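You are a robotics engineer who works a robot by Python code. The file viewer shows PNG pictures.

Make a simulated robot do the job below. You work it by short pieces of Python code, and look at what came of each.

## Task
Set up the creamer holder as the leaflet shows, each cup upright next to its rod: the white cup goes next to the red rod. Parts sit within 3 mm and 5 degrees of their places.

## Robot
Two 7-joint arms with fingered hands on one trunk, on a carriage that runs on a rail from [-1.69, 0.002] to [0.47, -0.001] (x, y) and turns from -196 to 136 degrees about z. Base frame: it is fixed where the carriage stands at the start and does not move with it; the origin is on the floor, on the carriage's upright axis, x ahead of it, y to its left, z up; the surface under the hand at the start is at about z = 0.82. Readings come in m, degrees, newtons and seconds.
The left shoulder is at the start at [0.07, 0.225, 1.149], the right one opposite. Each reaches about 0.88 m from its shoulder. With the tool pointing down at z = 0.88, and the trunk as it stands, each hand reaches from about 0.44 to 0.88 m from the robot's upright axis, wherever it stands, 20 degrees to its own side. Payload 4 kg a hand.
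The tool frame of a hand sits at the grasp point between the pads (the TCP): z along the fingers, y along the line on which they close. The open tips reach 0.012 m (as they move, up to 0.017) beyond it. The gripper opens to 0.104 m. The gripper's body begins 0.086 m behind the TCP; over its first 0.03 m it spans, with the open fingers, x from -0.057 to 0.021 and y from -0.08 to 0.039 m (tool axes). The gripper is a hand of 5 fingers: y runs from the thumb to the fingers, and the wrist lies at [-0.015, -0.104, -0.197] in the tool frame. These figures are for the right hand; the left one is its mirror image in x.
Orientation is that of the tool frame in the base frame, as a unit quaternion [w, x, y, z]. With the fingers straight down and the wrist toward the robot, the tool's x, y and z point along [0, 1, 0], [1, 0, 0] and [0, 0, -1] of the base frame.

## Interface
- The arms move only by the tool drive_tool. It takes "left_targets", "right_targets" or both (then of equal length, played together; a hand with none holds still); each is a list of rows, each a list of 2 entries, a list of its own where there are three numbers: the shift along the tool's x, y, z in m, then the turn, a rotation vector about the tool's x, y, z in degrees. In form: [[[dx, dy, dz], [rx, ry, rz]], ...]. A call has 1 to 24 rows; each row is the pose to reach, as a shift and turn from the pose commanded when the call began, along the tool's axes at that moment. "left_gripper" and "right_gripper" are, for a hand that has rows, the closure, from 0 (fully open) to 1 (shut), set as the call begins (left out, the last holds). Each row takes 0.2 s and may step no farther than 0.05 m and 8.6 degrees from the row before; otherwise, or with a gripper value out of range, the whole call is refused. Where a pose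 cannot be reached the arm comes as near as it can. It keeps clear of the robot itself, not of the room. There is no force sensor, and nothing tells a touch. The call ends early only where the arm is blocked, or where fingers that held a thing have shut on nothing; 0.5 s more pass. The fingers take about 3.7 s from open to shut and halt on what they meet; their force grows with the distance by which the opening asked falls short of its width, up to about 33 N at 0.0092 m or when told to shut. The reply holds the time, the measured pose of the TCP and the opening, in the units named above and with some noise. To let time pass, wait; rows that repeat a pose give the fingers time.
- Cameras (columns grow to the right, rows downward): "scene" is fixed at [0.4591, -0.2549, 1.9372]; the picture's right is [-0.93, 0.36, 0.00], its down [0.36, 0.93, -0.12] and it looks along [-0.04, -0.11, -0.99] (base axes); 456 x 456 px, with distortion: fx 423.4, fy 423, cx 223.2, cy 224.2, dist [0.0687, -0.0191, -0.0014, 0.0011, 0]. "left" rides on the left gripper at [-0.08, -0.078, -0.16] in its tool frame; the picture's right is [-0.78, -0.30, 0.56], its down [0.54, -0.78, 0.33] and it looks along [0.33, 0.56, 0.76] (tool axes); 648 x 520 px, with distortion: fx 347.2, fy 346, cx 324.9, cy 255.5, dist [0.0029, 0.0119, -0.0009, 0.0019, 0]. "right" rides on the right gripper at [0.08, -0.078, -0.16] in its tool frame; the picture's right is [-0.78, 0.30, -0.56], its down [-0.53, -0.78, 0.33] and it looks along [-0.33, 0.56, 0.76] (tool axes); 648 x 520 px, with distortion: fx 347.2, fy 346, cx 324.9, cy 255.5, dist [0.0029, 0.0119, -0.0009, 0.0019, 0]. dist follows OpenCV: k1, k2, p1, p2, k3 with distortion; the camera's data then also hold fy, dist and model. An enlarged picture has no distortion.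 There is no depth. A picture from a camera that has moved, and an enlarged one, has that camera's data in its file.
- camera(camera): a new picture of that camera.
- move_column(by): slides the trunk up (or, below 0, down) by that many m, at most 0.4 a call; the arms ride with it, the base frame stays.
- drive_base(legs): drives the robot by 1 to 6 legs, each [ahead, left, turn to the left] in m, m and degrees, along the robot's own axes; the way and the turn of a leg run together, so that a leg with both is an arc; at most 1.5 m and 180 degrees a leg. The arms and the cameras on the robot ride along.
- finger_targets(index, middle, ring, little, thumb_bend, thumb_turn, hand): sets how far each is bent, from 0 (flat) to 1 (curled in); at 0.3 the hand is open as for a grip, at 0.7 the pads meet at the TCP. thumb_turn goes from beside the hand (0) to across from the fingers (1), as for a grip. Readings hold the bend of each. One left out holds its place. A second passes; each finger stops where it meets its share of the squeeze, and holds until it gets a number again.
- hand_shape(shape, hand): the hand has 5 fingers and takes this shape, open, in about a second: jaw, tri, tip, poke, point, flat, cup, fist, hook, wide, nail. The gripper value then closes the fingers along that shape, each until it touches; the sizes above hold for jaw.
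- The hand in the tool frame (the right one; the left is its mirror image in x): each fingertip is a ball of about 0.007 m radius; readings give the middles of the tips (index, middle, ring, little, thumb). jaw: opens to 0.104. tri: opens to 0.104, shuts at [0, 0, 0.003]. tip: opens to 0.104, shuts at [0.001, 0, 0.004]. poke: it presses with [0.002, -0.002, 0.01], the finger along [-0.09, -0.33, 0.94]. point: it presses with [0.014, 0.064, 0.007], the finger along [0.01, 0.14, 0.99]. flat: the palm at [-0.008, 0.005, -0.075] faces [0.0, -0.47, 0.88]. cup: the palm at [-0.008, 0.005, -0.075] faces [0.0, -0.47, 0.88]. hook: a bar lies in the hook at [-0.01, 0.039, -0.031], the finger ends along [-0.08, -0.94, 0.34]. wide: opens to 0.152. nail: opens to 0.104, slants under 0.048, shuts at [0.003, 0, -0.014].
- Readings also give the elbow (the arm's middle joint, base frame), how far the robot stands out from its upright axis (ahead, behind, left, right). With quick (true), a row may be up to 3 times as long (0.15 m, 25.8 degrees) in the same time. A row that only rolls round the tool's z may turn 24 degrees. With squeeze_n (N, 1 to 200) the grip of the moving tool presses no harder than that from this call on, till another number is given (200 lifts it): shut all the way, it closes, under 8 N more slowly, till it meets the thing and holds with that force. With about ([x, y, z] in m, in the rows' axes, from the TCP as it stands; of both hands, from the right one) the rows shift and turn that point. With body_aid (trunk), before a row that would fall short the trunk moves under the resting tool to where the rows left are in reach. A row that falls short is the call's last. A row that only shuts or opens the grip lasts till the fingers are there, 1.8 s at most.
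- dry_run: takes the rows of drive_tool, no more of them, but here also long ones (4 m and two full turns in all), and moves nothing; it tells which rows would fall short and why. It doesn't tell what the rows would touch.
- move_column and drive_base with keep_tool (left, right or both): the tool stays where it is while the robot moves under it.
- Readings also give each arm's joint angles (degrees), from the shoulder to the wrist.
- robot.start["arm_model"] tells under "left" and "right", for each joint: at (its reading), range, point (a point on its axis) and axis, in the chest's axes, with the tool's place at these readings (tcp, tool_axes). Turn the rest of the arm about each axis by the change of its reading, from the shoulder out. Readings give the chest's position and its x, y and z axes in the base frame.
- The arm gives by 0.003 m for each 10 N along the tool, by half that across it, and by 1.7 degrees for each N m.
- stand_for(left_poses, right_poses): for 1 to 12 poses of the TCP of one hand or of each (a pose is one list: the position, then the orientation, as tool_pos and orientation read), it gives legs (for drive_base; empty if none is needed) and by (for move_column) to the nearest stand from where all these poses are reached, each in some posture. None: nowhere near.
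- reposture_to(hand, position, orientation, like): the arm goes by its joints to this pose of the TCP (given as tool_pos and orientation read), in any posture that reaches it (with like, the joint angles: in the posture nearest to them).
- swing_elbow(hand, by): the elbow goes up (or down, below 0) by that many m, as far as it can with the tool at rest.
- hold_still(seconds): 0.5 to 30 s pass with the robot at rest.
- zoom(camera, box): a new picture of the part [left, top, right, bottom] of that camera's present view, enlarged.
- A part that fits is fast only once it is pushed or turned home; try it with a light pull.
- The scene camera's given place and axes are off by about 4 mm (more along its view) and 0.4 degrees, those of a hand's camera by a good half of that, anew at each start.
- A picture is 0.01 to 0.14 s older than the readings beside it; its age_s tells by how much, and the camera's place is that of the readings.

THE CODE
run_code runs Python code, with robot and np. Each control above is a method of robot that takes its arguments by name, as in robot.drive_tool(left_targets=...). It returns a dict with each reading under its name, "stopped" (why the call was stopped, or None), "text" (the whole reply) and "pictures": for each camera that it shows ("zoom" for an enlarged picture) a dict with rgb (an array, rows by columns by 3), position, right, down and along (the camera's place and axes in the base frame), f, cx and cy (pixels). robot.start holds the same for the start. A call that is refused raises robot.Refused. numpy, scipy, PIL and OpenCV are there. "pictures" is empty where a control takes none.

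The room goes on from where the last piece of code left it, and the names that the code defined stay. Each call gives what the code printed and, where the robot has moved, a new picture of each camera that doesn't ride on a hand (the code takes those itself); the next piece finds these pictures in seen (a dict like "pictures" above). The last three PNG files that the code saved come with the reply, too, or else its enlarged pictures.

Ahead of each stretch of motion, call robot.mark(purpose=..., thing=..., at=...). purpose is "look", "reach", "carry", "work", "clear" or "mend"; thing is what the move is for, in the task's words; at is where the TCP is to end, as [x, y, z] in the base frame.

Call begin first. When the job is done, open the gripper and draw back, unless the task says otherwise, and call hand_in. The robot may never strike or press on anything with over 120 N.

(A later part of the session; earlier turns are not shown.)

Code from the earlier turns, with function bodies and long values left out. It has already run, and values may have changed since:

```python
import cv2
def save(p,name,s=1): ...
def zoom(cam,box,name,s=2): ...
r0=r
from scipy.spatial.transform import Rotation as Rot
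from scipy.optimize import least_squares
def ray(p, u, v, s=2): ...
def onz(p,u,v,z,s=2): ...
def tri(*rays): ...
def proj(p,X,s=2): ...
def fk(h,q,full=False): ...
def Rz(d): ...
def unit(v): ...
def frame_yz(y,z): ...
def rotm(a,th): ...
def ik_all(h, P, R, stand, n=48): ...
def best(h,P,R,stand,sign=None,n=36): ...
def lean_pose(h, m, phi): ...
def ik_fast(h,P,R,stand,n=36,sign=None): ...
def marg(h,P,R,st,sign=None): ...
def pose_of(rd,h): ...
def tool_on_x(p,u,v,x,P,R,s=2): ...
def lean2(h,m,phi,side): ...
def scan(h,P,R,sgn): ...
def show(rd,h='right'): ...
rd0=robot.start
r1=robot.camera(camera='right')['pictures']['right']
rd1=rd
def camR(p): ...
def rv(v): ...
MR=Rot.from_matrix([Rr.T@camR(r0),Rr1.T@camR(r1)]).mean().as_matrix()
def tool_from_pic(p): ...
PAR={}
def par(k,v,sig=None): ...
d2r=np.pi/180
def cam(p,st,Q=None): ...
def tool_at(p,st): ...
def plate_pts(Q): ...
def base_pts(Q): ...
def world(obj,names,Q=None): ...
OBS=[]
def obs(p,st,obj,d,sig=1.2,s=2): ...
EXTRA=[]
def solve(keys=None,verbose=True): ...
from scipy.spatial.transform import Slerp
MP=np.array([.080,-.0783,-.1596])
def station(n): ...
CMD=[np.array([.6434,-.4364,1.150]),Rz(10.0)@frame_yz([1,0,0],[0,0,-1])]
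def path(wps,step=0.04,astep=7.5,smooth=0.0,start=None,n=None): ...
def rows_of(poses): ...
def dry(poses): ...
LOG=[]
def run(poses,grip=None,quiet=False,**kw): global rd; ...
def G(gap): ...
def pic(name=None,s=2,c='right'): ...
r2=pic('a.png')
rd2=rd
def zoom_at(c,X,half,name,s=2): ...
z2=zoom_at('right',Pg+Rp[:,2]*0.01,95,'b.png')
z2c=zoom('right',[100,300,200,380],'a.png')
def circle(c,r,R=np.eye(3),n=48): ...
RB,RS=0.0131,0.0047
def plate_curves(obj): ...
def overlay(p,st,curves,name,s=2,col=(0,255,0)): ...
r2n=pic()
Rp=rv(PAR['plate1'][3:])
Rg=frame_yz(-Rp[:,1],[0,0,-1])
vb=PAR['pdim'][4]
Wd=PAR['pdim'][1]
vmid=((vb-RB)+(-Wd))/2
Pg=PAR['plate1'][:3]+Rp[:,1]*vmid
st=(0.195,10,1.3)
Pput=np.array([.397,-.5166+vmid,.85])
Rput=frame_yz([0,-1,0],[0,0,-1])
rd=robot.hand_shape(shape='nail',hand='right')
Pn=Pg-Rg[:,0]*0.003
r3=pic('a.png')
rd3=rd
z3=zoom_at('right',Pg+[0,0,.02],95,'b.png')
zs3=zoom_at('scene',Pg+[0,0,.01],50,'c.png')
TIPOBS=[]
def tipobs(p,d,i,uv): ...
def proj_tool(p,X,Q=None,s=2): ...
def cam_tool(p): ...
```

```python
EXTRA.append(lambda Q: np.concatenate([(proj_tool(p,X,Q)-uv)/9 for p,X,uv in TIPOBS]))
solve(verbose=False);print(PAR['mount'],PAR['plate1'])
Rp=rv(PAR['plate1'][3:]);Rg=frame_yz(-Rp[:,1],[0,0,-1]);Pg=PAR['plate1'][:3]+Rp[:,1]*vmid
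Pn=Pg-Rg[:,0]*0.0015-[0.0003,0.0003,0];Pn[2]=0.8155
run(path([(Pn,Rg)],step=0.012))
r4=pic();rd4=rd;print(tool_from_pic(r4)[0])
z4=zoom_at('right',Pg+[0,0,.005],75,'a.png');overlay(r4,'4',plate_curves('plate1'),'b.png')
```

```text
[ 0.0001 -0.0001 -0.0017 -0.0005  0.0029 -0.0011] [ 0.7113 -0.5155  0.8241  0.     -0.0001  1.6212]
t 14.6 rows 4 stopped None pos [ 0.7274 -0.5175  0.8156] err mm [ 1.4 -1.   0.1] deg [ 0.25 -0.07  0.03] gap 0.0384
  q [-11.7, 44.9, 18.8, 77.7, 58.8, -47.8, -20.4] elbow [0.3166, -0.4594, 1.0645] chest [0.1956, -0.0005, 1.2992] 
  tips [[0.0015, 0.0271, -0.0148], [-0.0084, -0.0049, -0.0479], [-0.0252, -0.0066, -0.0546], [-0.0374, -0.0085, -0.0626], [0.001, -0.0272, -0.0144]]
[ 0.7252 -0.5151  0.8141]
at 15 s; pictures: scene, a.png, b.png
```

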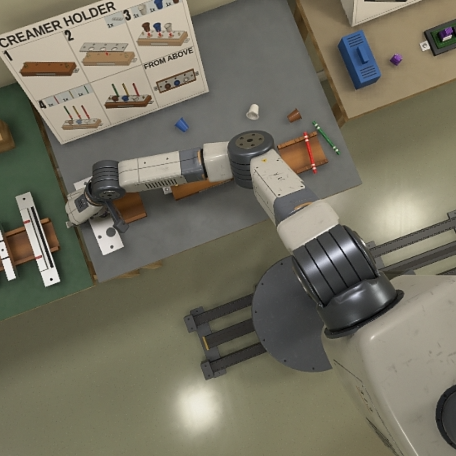

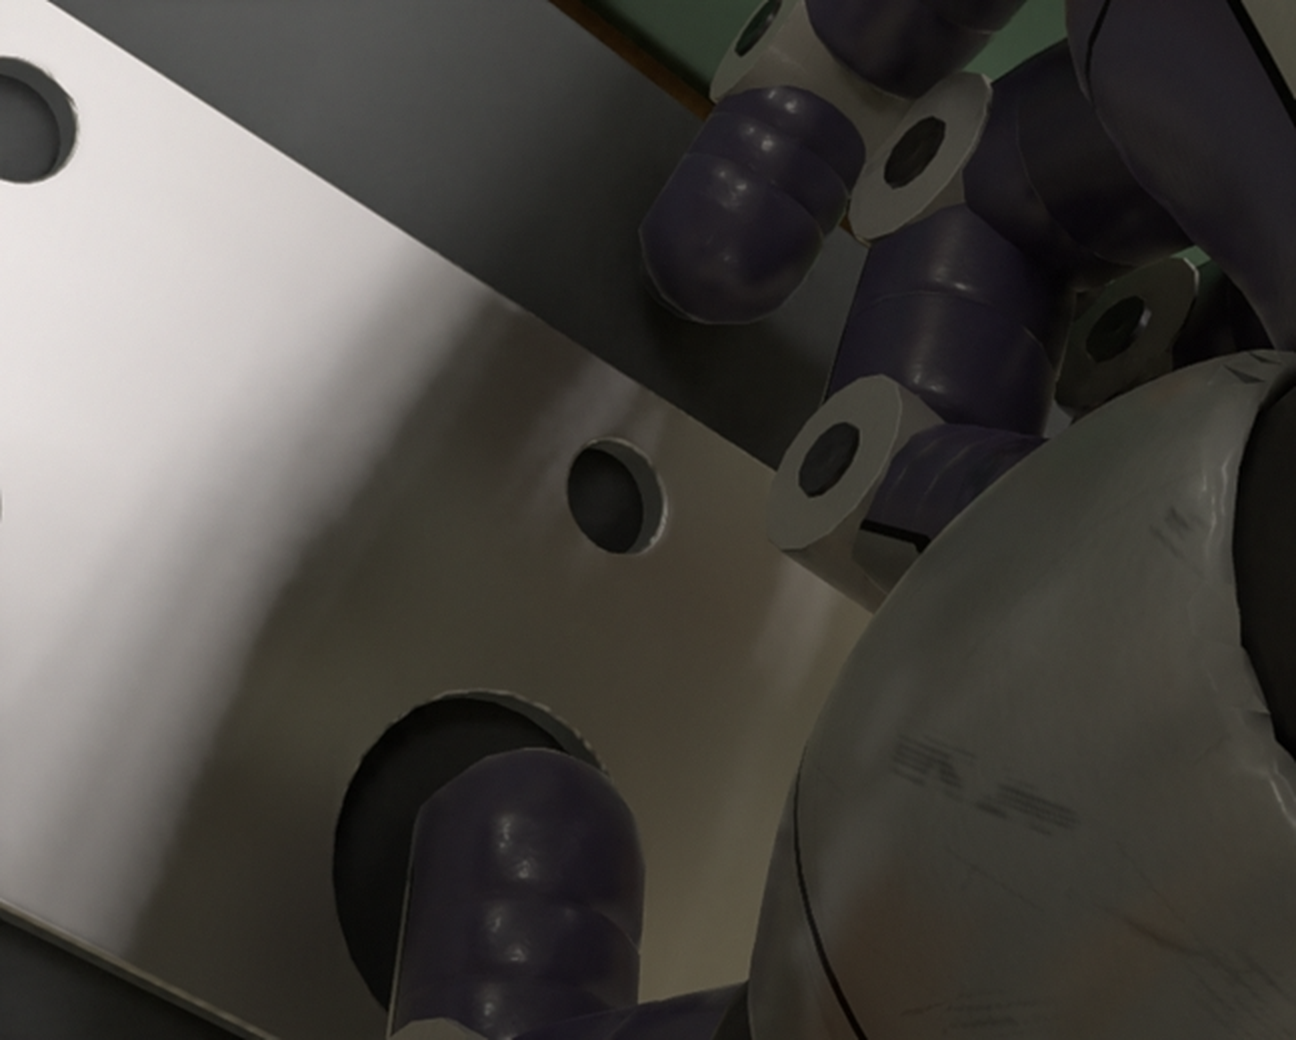

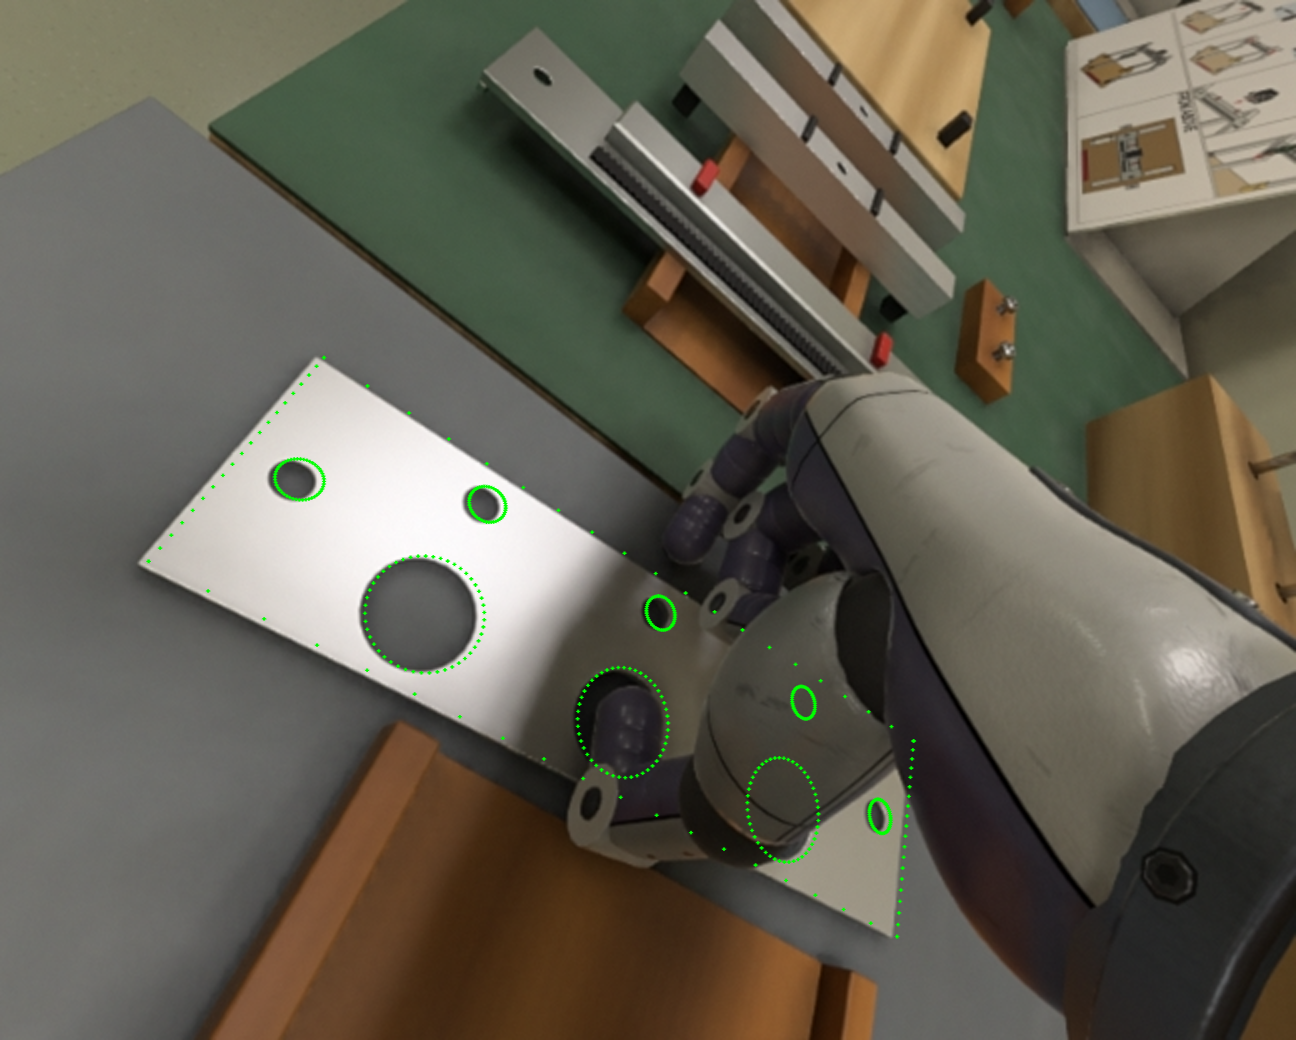

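```python
obs(r4,'4','plate1',dict(c4=(318,356),c3=(138,563),c2=(894,938),hB=(295,480),s3=(484,504),big3=(420,615),hA=(877,817)),sig=1.2)
obs(z4,'4','plate1',dict(s2=(617,495)),sig=1.5)
STN={}
def stn(name,p,d,cmd=None,epoch=None):
    station(name);STN[name]=(tool_from_pic(p),pose_of(d,'right'),cmd,epoch)
    if epoch and 'ep_'+epoch not in PAR: par('ep_'+epoch,np.zeros(6),[.001]*3+[.1*d2r]*3)
def stn_res(Q):
    r=[]
    for n,((P,R),(Pd,Rd),cmd,ep) in STN.items():
        s=Q['st_'+n];P=P+s[:3];R=rv(s[3:])@R
        r+=[(P-Pd)/.0008,Rot.from_matrix(R@Rd.T).as_rotvec()/(.12*d2r)]
        if cmd is not None:
            e=Q['ep_'+ep];r+=[(P-cmd[0]-e[:3])/.0006,(Rot.from_matrix(R@cmd[1].T).as_rotvec()-e[3:])/(.15*d2r)]
    return np.concatenate(r)
EXTRA.append(stn_res)
def cmd_of(d,l): P,R=pose_of(d,'right');return P-l[1],rv(-np.radians(l[2]))@R
stn('0',r0,rd0);stn('1',r1,rd1);stn('2',z2,rd2,cmd_of(rd2,LOG[0]),'a');stn('3',z3,rd3,cmd_of(rd3,LOG[1]),'a');stn('4',z4,rd4,tuple(CMD),'a')
solve()
P,R=tool_at(z4,'4');print(P,(world('plate1',['big2','s2','hA','hB'])-P)@R)
print(r4['position'],z4['position'],r3['position'],z3['position'])
```

```text
rms [0.5, 1.1, 0.6, 0.6, 0.5, 0.4, 1.3, 0.2, 0.7, 0.9, 0.6, 0.4, 0.3, 0.4, 0.7, 3.2, 2.3, 0.6, 0.9, 0.5, 1.0, 0.7]
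scene [-0.0002  0.0015  0.0042 -0.0007 -0.0014 -0.0026] +- [0.0025 0.003  0.0018 0.0027 0.0021 0.0022]
mount [-0.0001 -0.0001 -0.0005 -0.0018  0.0042 -0.0007] +- [0.0005 0.0005 0.0008 0.0015 0.0015 0.0022]
pdim [ 0.1038  0.0288  0.0921  0.055   0.0122 -0.019 ] +- [0.0002 0.0001 0.0002 0.0001 0.0001 0.0001]
base [ 0.3995 -0.5173  0.8419 -0.0026] +- [0.0006 0.0007 0.0012 0.0022]
bdim [ 0.1099  0.038   0.0086  0.0225  0.1314  0.0114 -0.0188] +- [0.0002 0.0001 0.0007 0.0007 0.0003 0.0001 0.0004]
plate0 [ 0.686  -0.4586  0.8317  0.2229  0.2422  1.6377] +- [0.0005 0.0005 0.0012 0.0043 0.0044 0.0025]
st_0 [0.0012 0.001  0.0002 0.0001 0.     0.0002] +- [0.0006 0.0006 0.0005 0.001  0.001  0.0008]
st_1 [-0.0001 -0.0006  0.0004 -0.0002 -0.0003 -0.0015] +- [0.0004 0.0005 0.0005 0.001  0.001  0.0009]
pt_tray2 [ 0.5945 -0.6069  0.8325] +- [0.0006 0.0007 0.0014]
plate1 [ 0.712  -0.5162  0.8238 -0.0002  0.0001  1.6203] +- [0.0004 0.0005 0.001  0.0011 0.0011 0.0024]
st_2 [ 0.0004 -0.0011  0.0003 -0.0001  0.0004  0.0009] +- [0.0004 0.0005 0.0004 0.001  0.001  0.001 ]
pt_rA [ 0.5945 -0.4679  0.8325] +- [0.0004 0.0005 0.0011]
pt_rB [ 0.5948 -0.4774  0.8318] +- [0.0004 0.0005 0.0011]
st_3 [ 0.0005 -0.0001 -0.0001 -0.0004 -0.0002  0.0011] +- [0.0004 0.0004 0.0004 0.001  0.001  0.0009]
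st_4 [ 0.0012 -0.0012  0.0007  0.0001 -0.0002  0.    ] +- [0.0004 0.0004 0.0004 0.001  0.001  0.0009]
ep_a [ 0.0003  0.0004  0.0003  0.0012 -0.001  -0.0002] +- [0.0004 0.0005 0.0005 0.0013 0.0013 0.0012]
[ 0.7264 -0.5162  0.8148] [[ 0.0008 -0.0265 -0.009 ]
 [ 0.0008  0.0047 -0.009 ]
 [-0.0913 -0.0144 -0.0093]
 [ 0.0929 -0.0142 -0.0087]]
[ 0.6429 -0.4396  0.9739] [ 0.6429 -0.4396  0.9739] [ 0.6445 -0.4417  1.0076] [ 0.6445 -0.4417  1.0076]
at 15 s; pictures: none, as the robot has not moved
```

```python
run([(CMD[0]+[0,0,-.0015],CMD[1])])
r5=pic();z5=robot.zoom(camera='right',box=[0,0,648,520])['pictures']['zoom']
z5=zoom_at('right',Pg+[0,0,.005],75,'a.png')
def match(pa,pb,uv,w=40,sr=30,s=2):
    # follow a patch from picture pa to pb (same scale); uv in s-scaled px
    A=cv2.cvtColor(pa['rgb'].astype(np.uint8),cv2.COLOR_RGB2GRAY);B=cv2.cvtColor(pb['rgb'].astype(np.uint8),cv2.COLOR_RGB2GRAY)
    A=cv2.resize(A,None,fx=4,fy=4,interpolation=cv2.INTER_CUBIC);B=cv2.resize(B,None,fx=4,fy=4,interpolation=cv2.INTER_CUBIC)
    k=4/s;u,v=int(uv[0]*k),int(uv[1]*k);w=int(w*k);sr=int(sr*k)
    x0,y0=max(0,u-w-sr),max(0,v-w-sr)
    m=cv2.matchTemplate(B[y0:v+w+sr,x0:u+w+sr],A[v-w:v+w,u-w:u+w],cv2.TM_CCOEFF_NORMED);_,c,_,l=cv2.minMaxLoc(m)
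    return np.array(uv)+np.array([l[0]+x0+w-u,l[1]+y0+w-v])/k,c
F4=dict(c4=(318,356),c3=(138,563),c2=(894,938),hB=(295,480),s3=(484,504),big3=(420,615),hA=(877,817))
def plate_in_tool(views,init=None):
    d=plate_pts(PAR)
    def res(x): return np.concatenate([(proj_tool(p,np.array([d[k] for k in F])@rv(x[3:]).T+x[:3])-np.array(list(F.values()))).ravel() for p,F in views])
    o=least_squares(res,init if init is not None else [0,-.014,-.009,np.pi,0,0],x_scale=1e-3);print('rms',np.sqrt(np.mean(o.fun**2)).round(2));return o.x[:3],rv(o.x[3:])
print(plate_in_tool([(r4,F4)]));F5={k:match(r4,r5,v,w=22)[0] if k!='big3' else match(r4,r5,v,w=70)[0] for k,v in F4.items()};print(plate_in_tool([(r5,F5)]))
```

```text
t 15.1 rows 1 stopped None pos [ 0.7261 -0.5158  0.8143] err mm [0.1 0.7 0.3] deg [ 0.17 -0.16  0.03] gap 0.0384
  q [-11.7, 44.9, 18.8, 77.6, 58.8, -47.7, -20.5] elbow [0.3178, -0.4565, 1.0638] chest [0.1956, -0.0004, 1.2992] 
  tips [[0.0015, 0.0271, -0.0148], [-0.0084, -0.0049, -0.0479], [-0.0252, -0.0066, -0.0546], [-0.0374, -0.0085, -0.0626], [0.001, -0.0272, -0.0144]]
rms 0.8
(array([ 0.0007, -0.0145, -0.0095]), array([[ 1.    ,  0.0002,  0.0016],
       [ 0.0002, -1.    , -0.0097],
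       [ 0.0016,  0.0097, -1.    ]]))
rms 0.91
(array([ 0.0006, -0.0145, -0.0103]), array([[ 1.    , -0.    ,  0.0017],
       [-0.    , -1.    , -0.008 ],
       [ 0.0017,  0.008 , -1.    ]]))
at 15 s; pictures: scene, a.png
```

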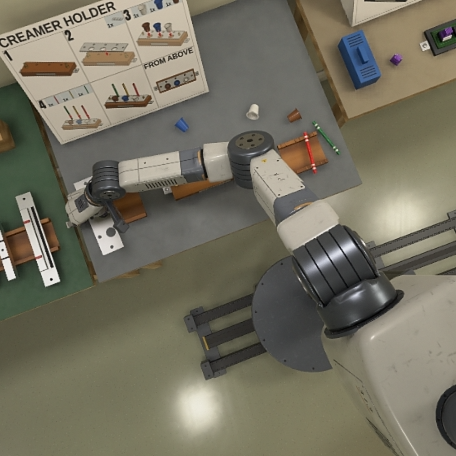

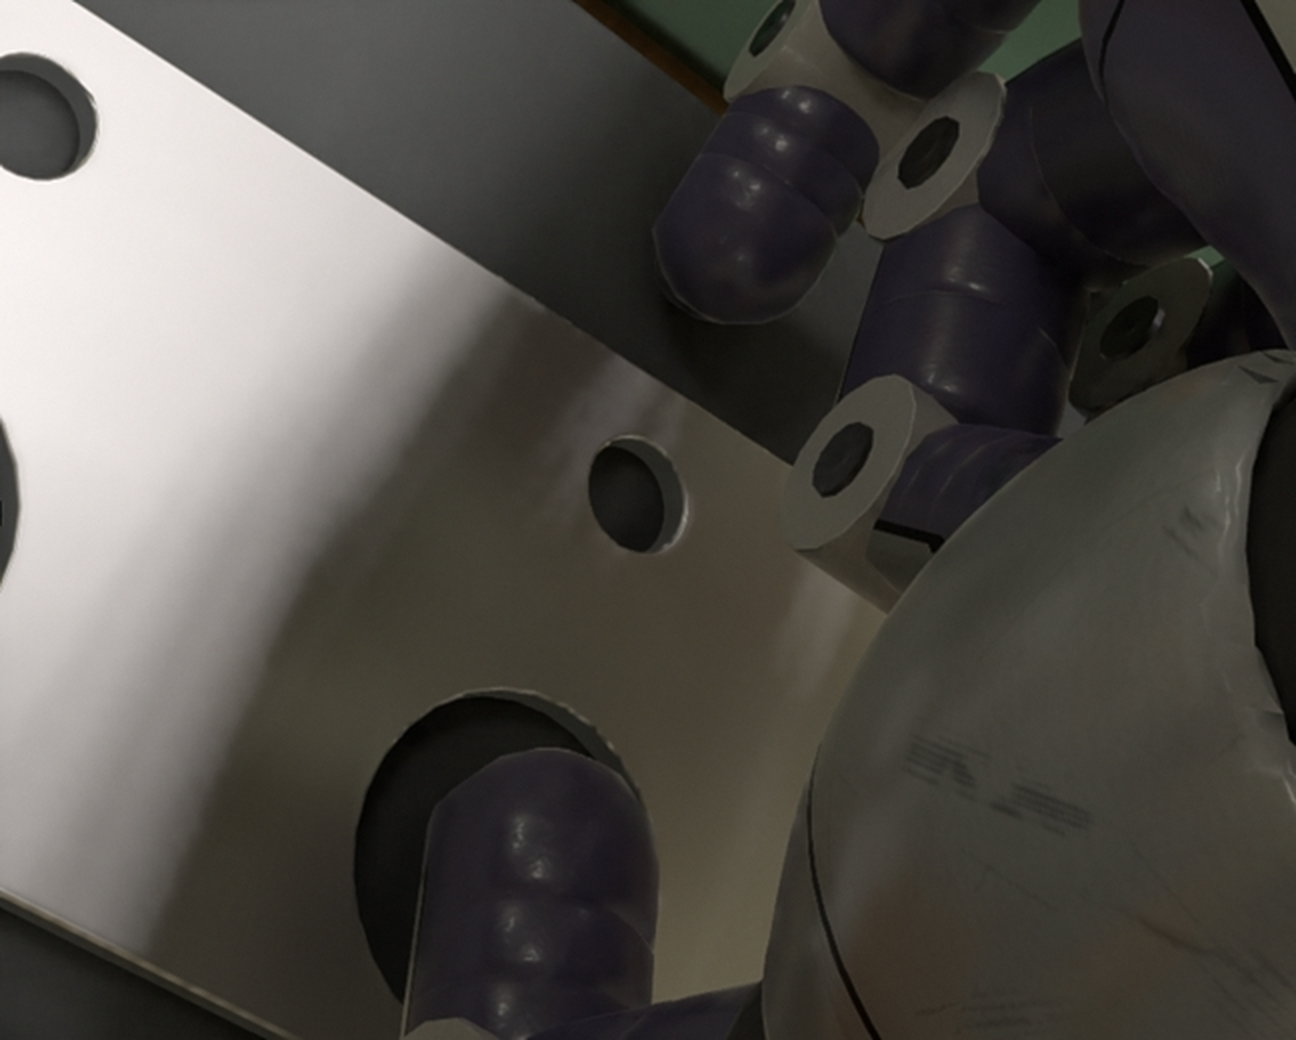

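```python
def track(pa,pb,F): return {k:match(pa,pb,v,w=70 if k[:3]=='big' else 22)[0] for k,v in F.items()}
r5=pic();print(plate_in_tool([(r5,track(r4,r5,F4))])[0])
run([(CMD[0]+[0,0,-.0015],CMD[1])])
z6=zoom_at('right',Pg+[0,0,.005],75,'a.png');r6=pic()
print(plate_in_tool([(r6,track(r4,r6,F4))]))
```

```text
rms 0.91
[ 0.0006 -0.0145 -0.0103]
t 15.5 rows 1 stopped None pos [ 0.7262 -0.5166  0.8144] err mm [ 0.2 -0.1  1.9] deg [ 0.17 -0.16  0.03] gap 0.0384
  q [-11.6, 44.8, 18.7, 77.4, 58.8, -47.6, -20.6] elbow [0.3144, -0.4559, 1.0653] chest [0.1955, -0.0004, 1.2992] 
  tips [[0.0015, 0.027, -0.0138], [-0.0084, -0.0049, -0.0479], [-0.0252, -0.0066, -0.0546], [-0.0374, -0.0085, -0.0626], [0.001, -0.0272, -0.0144]]
rms 0.83
(array([ 0.0006, -0.0146, -0.0111]), array([[ 1.    , -0.0002,  0.0007],
       [-0.0002, -1.    , -0.0085],
       [ 0.0007,  0.0085, -1.    ]]))
at 16 s; pictures: scene, a.png
```

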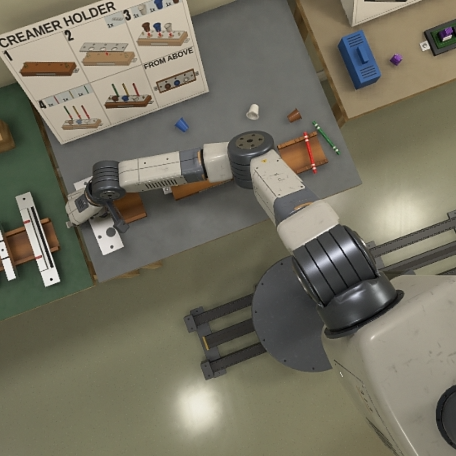

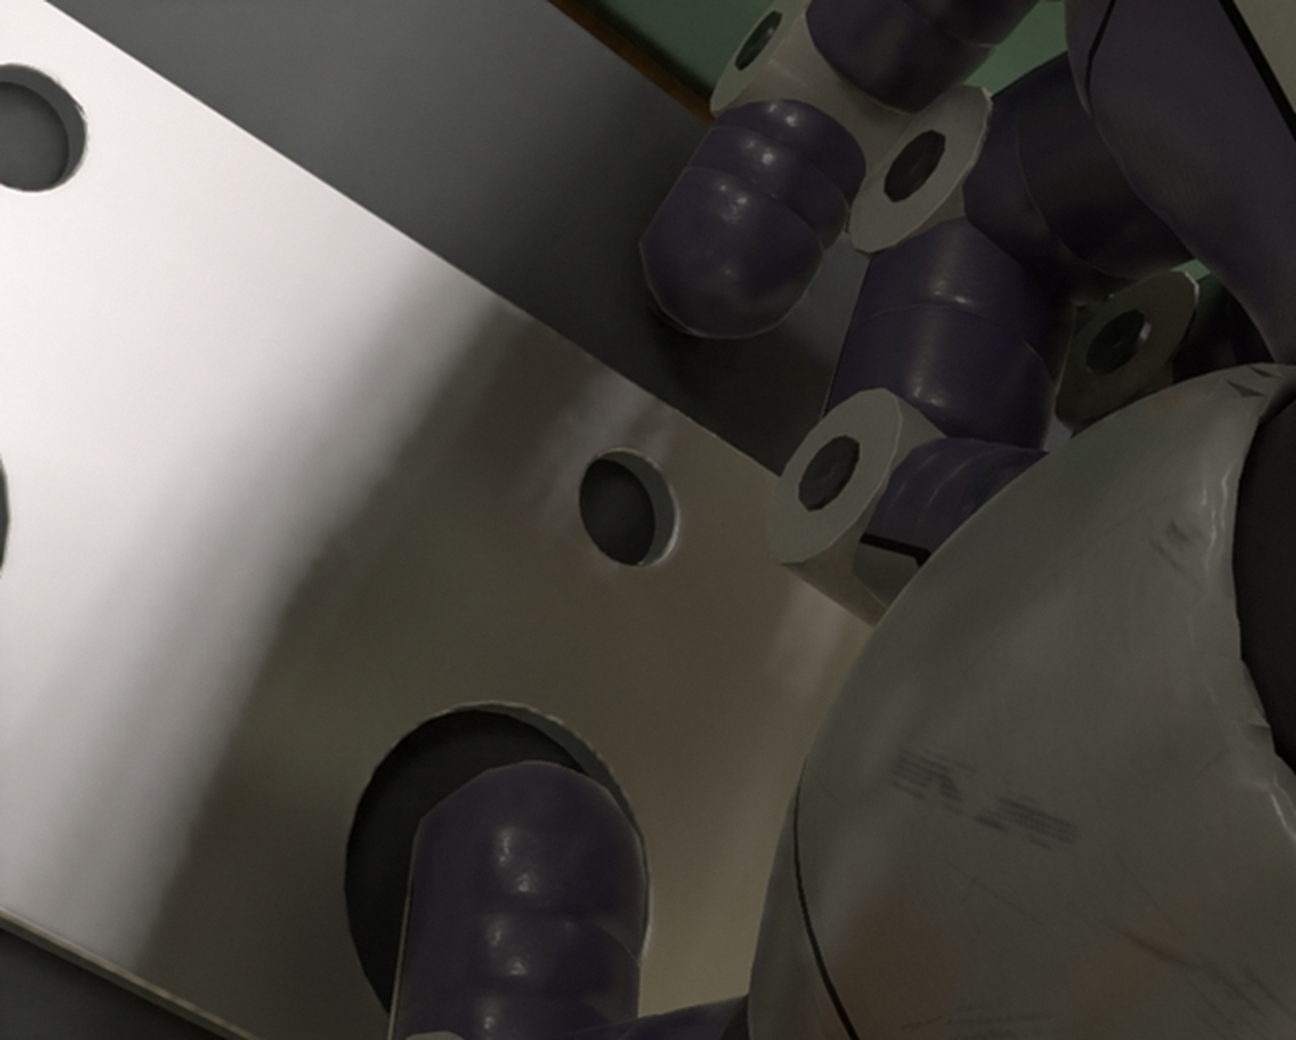

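```python
zn=zoom('right',[300,230,400,310],None)
im=np.clip((zn['rgb']/255.)**0.55*300,0,255);save(im,'a.png',2)
for uv in [(407,580),(440,635),(500,667)]:
    o,d=ray(cam_tool(zn),*uv);print([ (o+d*(z-o[2])/d[2]).round(4) for z in (-.004,-.006,-.008)])
# plate thickness from the small hole's wall
zt=zoom('right',[195,212,295,292],'b.png')
```

```text
Traceback (most recent call last):
  File "code29", line 1, in <module>
    zn=zoom('right',[300,230,400,310],None)
  File "code2", line 2, in zoom
    p=robot.zoom(camera=cam,box=box)['pictures']['zoom']; save(p,name,s); return p
                                                          ~~~~^^^^^^^^^^
  File "code1", line 6, in save
    im.save(name)
    ~~~~~~~^^^^^^
ValueError: unknown file extension:
at 16 s; pictures: 079_zoom.png
```

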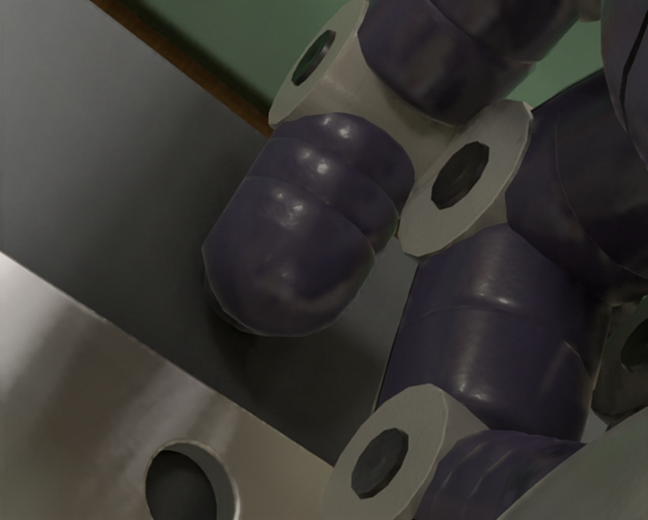

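```python
def zoom(c,box,name=None,s=2,gam=None):
    p=robot.zoom(camera=c,box=box)['pictures']['zoom']
    if name: save(p if gam is None else np.clip((p['rgb']/255.)**gam*290,0,255),name,s)
    return p
zn=zoom('right',[300,235,400,315],'a.png',gam=0.6)
ct=cam_tool(zn)
for z in (-.0146,-.008,-.006,-.004): print(z,proj(ct,[[.0015,.027,z],[.0055,.027,z],[-.0025,.027,z]]).round().tolist())
for t in (0,.002,.003,.004): print(t,proj(ct,circle([.0006,.0044,-.0111+t],RS)).max(0))
```

```text
-0.0146 [[572.0, 453.0], [502.0, 405.0], [641.0, 500.0]]
-0.008 [[483.0, 497.0], [414.0, 451.0], [551.0, 543.0]]
-0.006 [[457.0, 510.0], [388.0, 464.0], [524.0, 556.0]]
-0.004 [[431.0, 523.0], [363.0, 477.0], [498.0, 568.0]]
0 [ 485.0819 1039.3187]
0.002 [ 457.3466 1048.9765]
0.003 [ 443.6446 1053.7465]
0.004 [ 430.0513 1058.4778]
at 16 s; pictures: a.png
```

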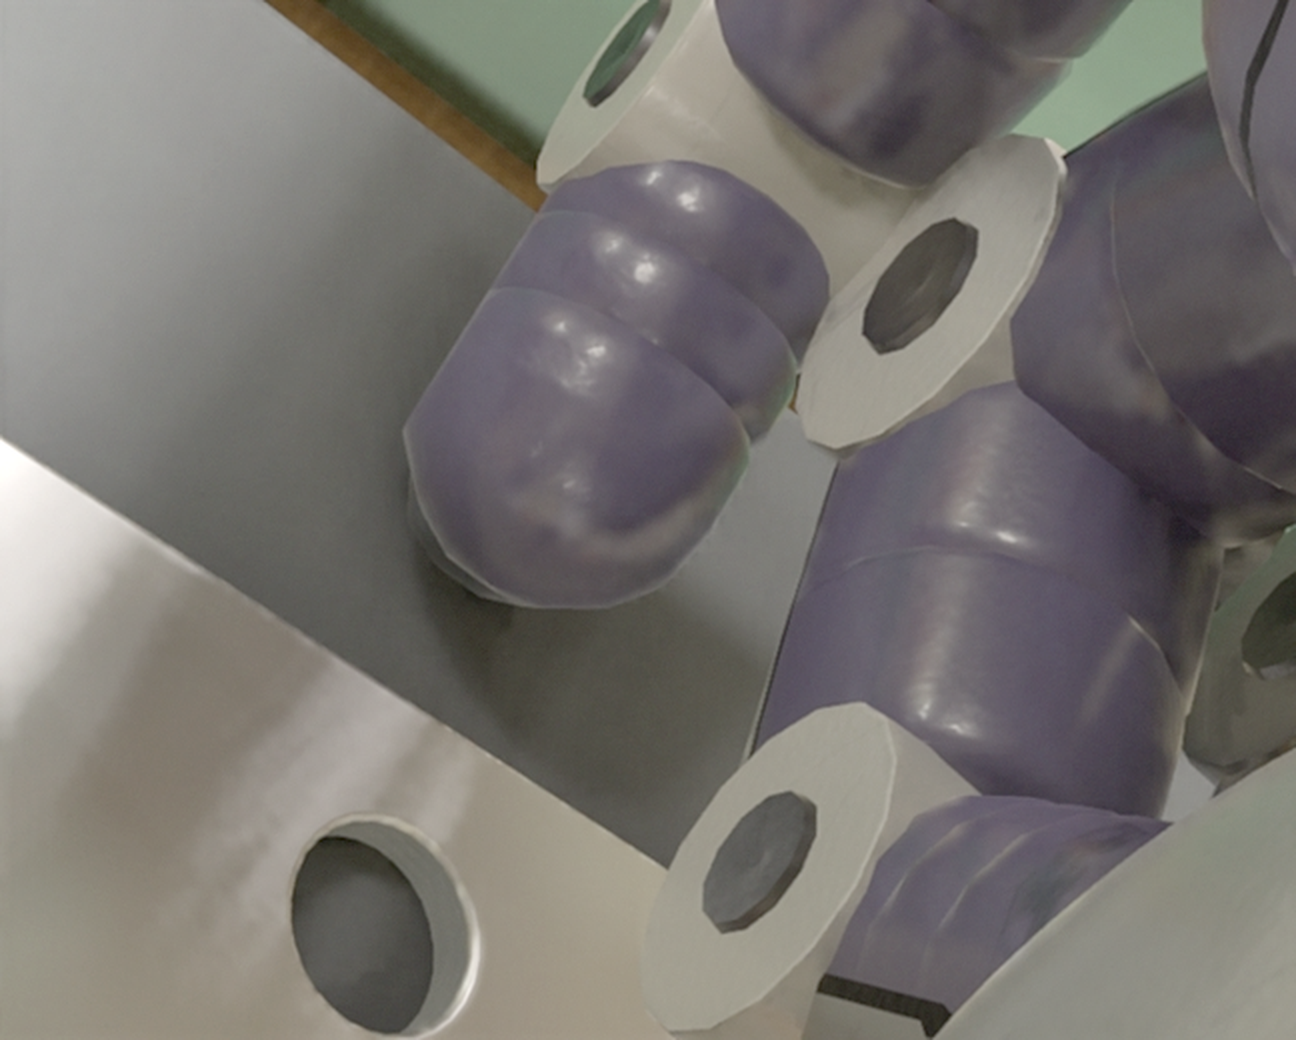

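```python
run([tuple(CMD)],grip=1.0,squeeze_n=8)
z7=zoom_at('right',Pg+[0,0,.005],75,'a.png');r7=pic('b.png')
F7=track(r4,r7,F4);print(F7);print(plate_in_tool([(r7,F7)]))
```

```text
t 17.3 rows 1 stopped None pos [ 0.7258 -0.5167  0.8148] err mm [-0.2 -0.2  2.3] deg [ 0.17 -0.16  0.03] gap 0.0232
  q [-11.6, 44.8, 18.7, 77.4, 58.9, -47.6, -20.7] elbow [0.3177, -0.4555, 1.0649] chest [0.1951, -0.0002, 1.2992] 
  tips [[0.003, 0.0173, -0.0143], [-0.009, -0.0031, -0.0549], [-0.0239, -0.0086, -0.0619], [-0.0362, -0.0083, -0.0668], [0.0016, -0.0214, -0.0142]]
{'c4': array([323.5, 344. ]), 'c3': array([134.5, 541.5]), 'c2': array([890.5, 955.5]), 'hB': array([296. , 465.5]), 's3': array([485. , 497.5]), 'big3': array([416. , 605.5]), 'hA': array([875., 831.])}
rms 0.88
(array([ 0.0023, -0.0156, -0.0109]), array([[ 0.9993,  0.0366,  0.0004],
       [ 0.0366, -0.9993, -0.0047],
       [ 0.0003,  0.0047, -1.    ]]))
at 17 s; pictures: scene, a.png, b.png
```

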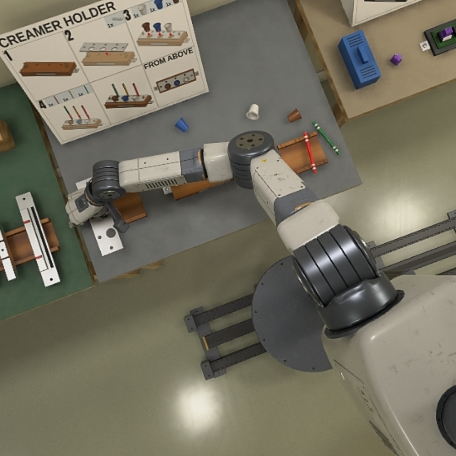

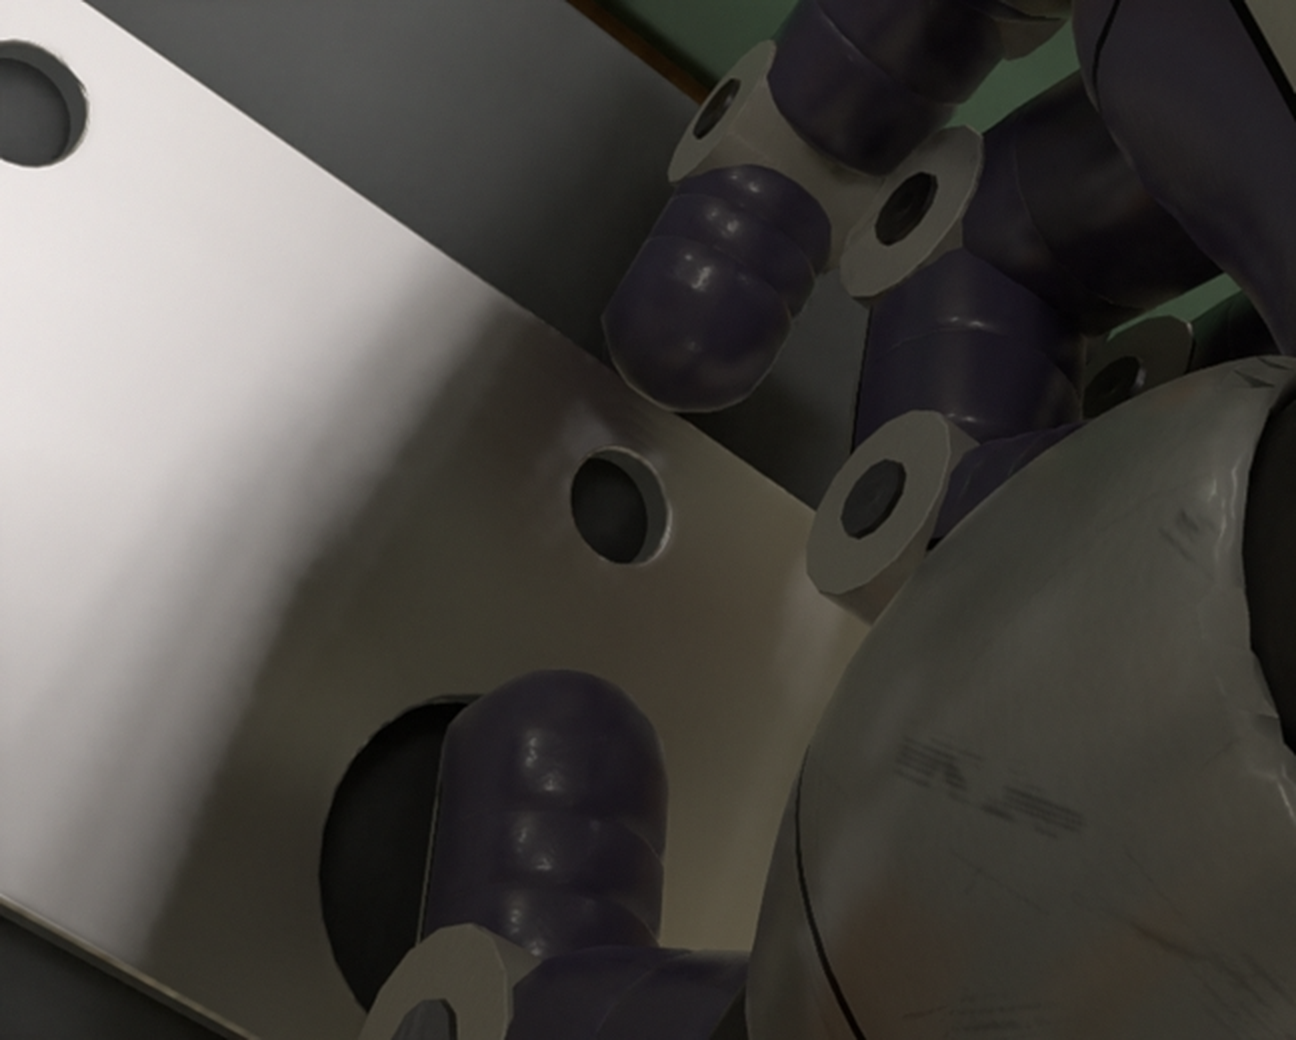

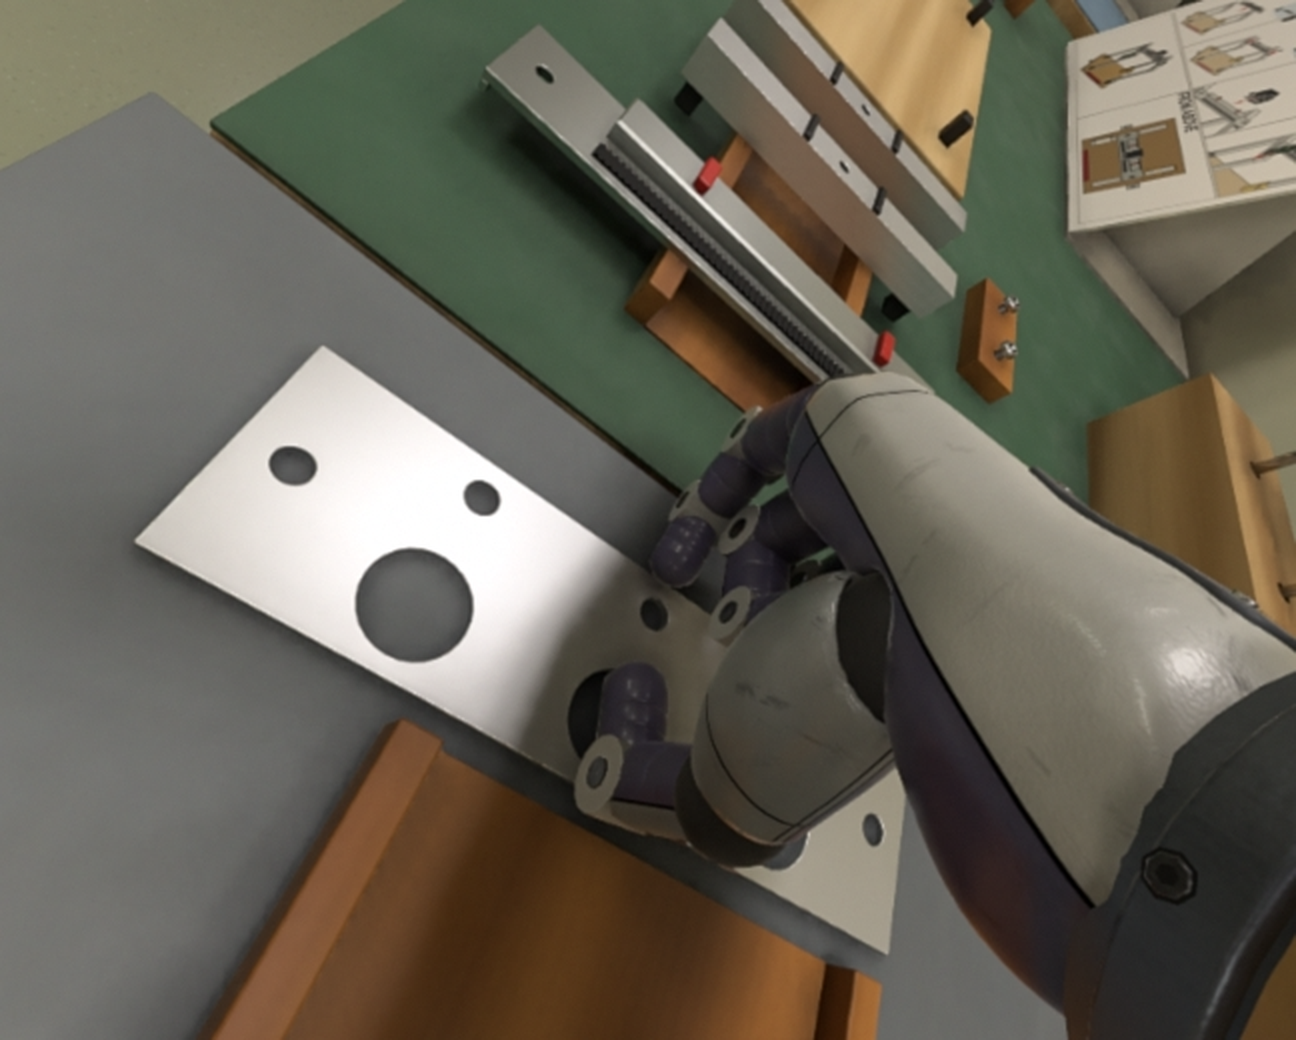

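```python
robot.mark(purpose='carry',thing='plate',at=[0.397,-0.533,0.843])
run([(CMD[0]+[0,0,z],CMD[1]) for z in (.004,.010,.017,.022)])
z8=zoom_at('right',CMD[0]+[0,0,.012],75,'a.png');r8=pic('b.png')
F8=track(r7,r8,F7);print(F8);print(plate_in_tool([(r8,F8)]))
```

```text
t 18.6 rows 4 stopped None pos [ 0.7253 -0.5162  0.8361] err mm [-0.7  0.3  1.6] deg [ 0.17 -0.16  0.03] gap 0.0221
  q [-13.4, 46.2, 20.5, 80.9, 58.7, -49.8, -18.1] elbow [0.3119, -0.4607, 1.0672] chest [0.1956, -0.0005, 1.2992] 
  tips [[0.0025, 0.0179, -0.0126], [-0.0098, -0.0033, -0.0575], [-0.0249, -0.0058, -0.0644], [-0.0369, -0.0062, -0.069], [0.0028, -0.021, -0.0136]]
{'c4': array([326., 346.]), 'c3': array([137. , 534.5]), 'c2': array([894. , 964.5]), 'hB': array([296.5, 463. ]), 's3': array([483.5, 497. ]), 'big3': array([413. , 601.5]), 'hA': array([879. , 837.5])}
rms 0.79
(array([ 0.0028, -0.0157, -0.0105]), array([[ 0.998 ,  0.0571,  0.0275],
       [ 0.0572, -0.9984, -0.0006],
       [ 0.0274,  0.0021, -0.9996]]))
at 19 s; pictures: scene, a.png, b.png
```

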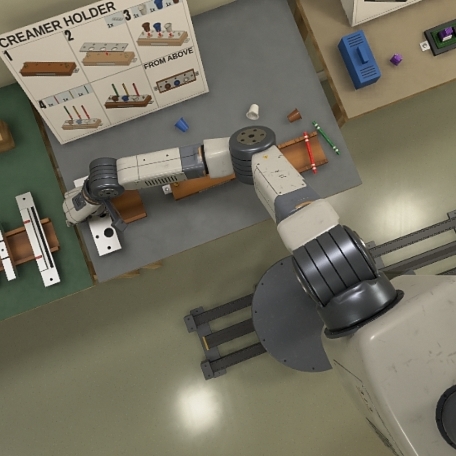

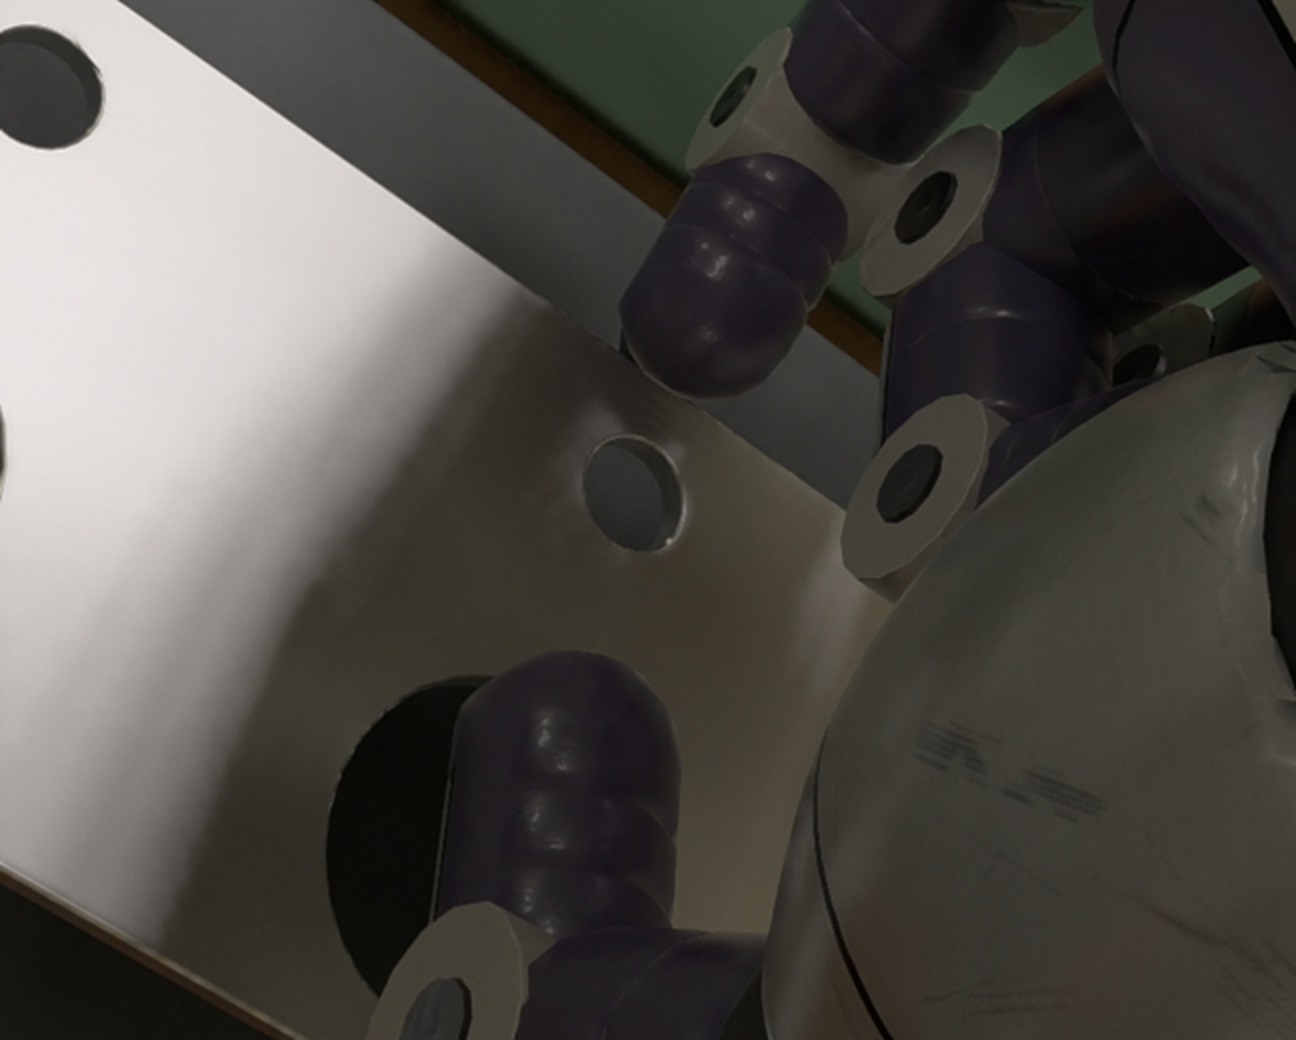

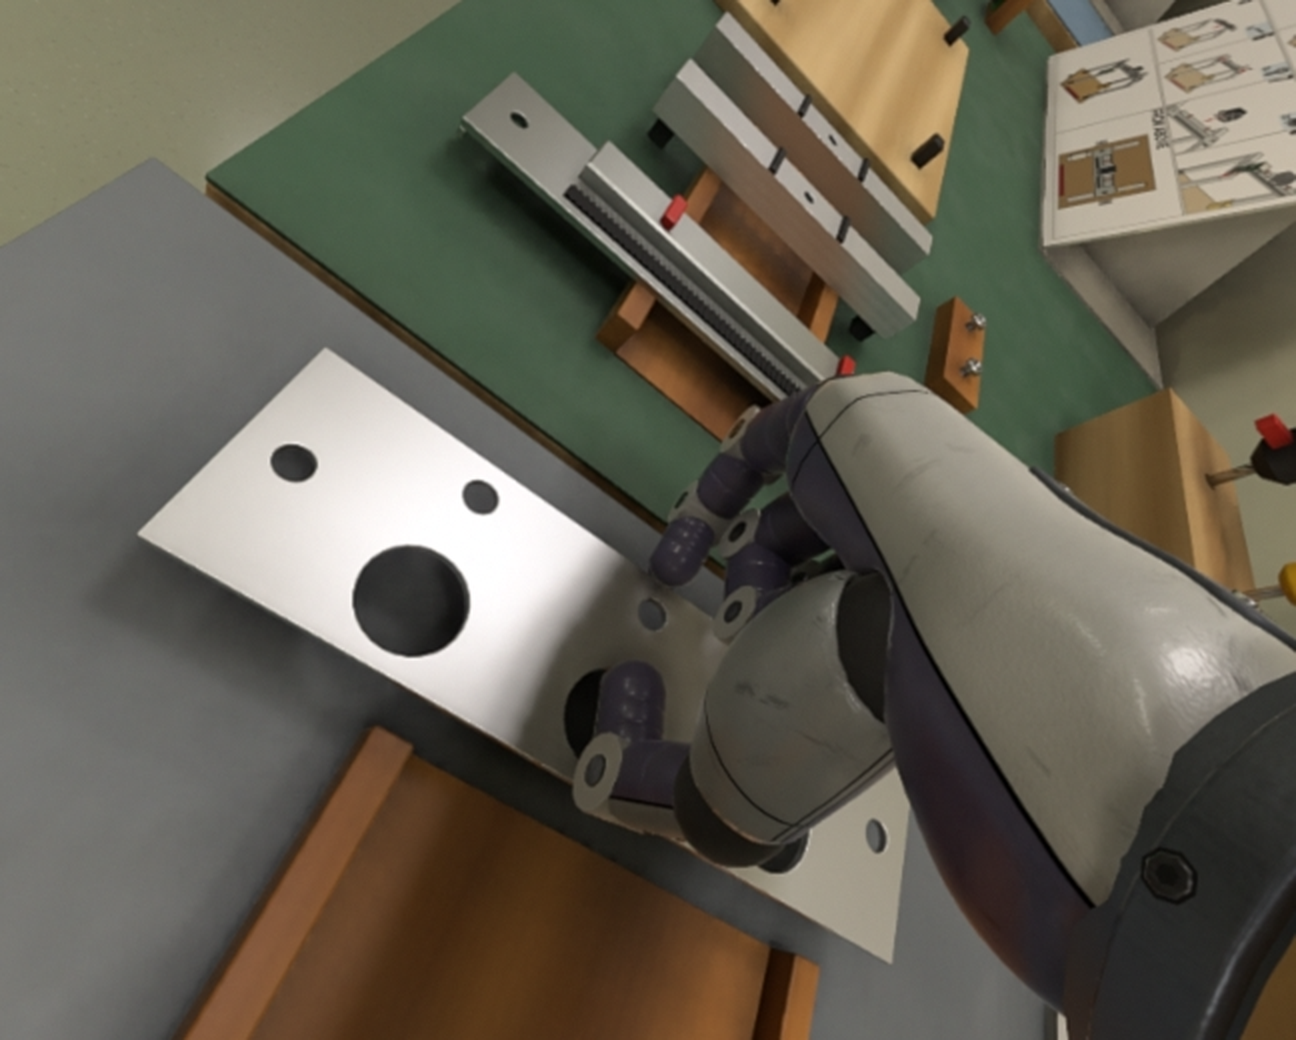

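```python
tp,Rtp=plate_in_tool([(r8,F8)])
def plate_goal(dz):
    Rb=rv([0,0,PAR['base'][3]]);Pb=PAR['base'][:3]+[0,0,PAR['bdim'][2]+.003+dz]
    R=Rb@Rtp.T;return Pb-R@tp,R
Pq,Rq=plate_goal(0.035);print(Pq)
sl=Slerp([0,1],Rot.from_matrix([CMD[1],Rq]))
w1=CMD[0]*0.9+Pq*0.1;w1[2]=0.875;w2=CMD[0]*0.5+Pq*0.5;w2[2]=0.89;w3=CMD[0]*0.1+Pq*0.9;w3[2]=0.89
ps=path([(w1,sl(.1).as_matrix()),(w2,sl(.5).as_matrix()),(w3,sl(.9).as_matrix()),(Pq,Rq)],step=0.02,astep=5.5,smooth=1);print(len(ps));d=dry(ps)
if 'every row is in reach' in d['text']:
    run(ps)
    z9=zoom('right',[55,160,275,340],'a.png');r9=pic('b.png')
    zs9=zoom('scene',[155,115,265,225],'c.png')
```

```text
rms 0.79
[ 0.3978 -0.5331  0.8778]
19
every row is in reach
right fingertips at the last pose, as now bent (base frame): [[0.401, -0.55, 0.892], [0.387, -0.53, 0.935], [0.371, -0.529, 0.942], [0.359, -0.529, 0.946], [0.399, -0.512, 0.893]]
t 22.9 rows 19 stopped None pos [ 0.3982 -0.5318  0.8773] err mm [ 0.4  1.3 -0.5] deg [ 0.27  0.09 -0.03] gap 0.0222
  q [-43.3, 3.0, 51.6, 129.0, 2.9, -79.5, 62.3] elbow [0.0877, -0.2807, 1.0425] chest [0.1958, -0.0005, 1.2996] 
  tips [[0.0025, 0.0179, -0.0126], [-0.0078, -0.0033, -0.0577], [-0.0251, -0.0048, -0.0654], [-0.0365, -0.0048, -0.0708], [0.0012, -0.021, -0.0144]]
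at 23 s; pictures: scene, a.png, b.png, c.png
```

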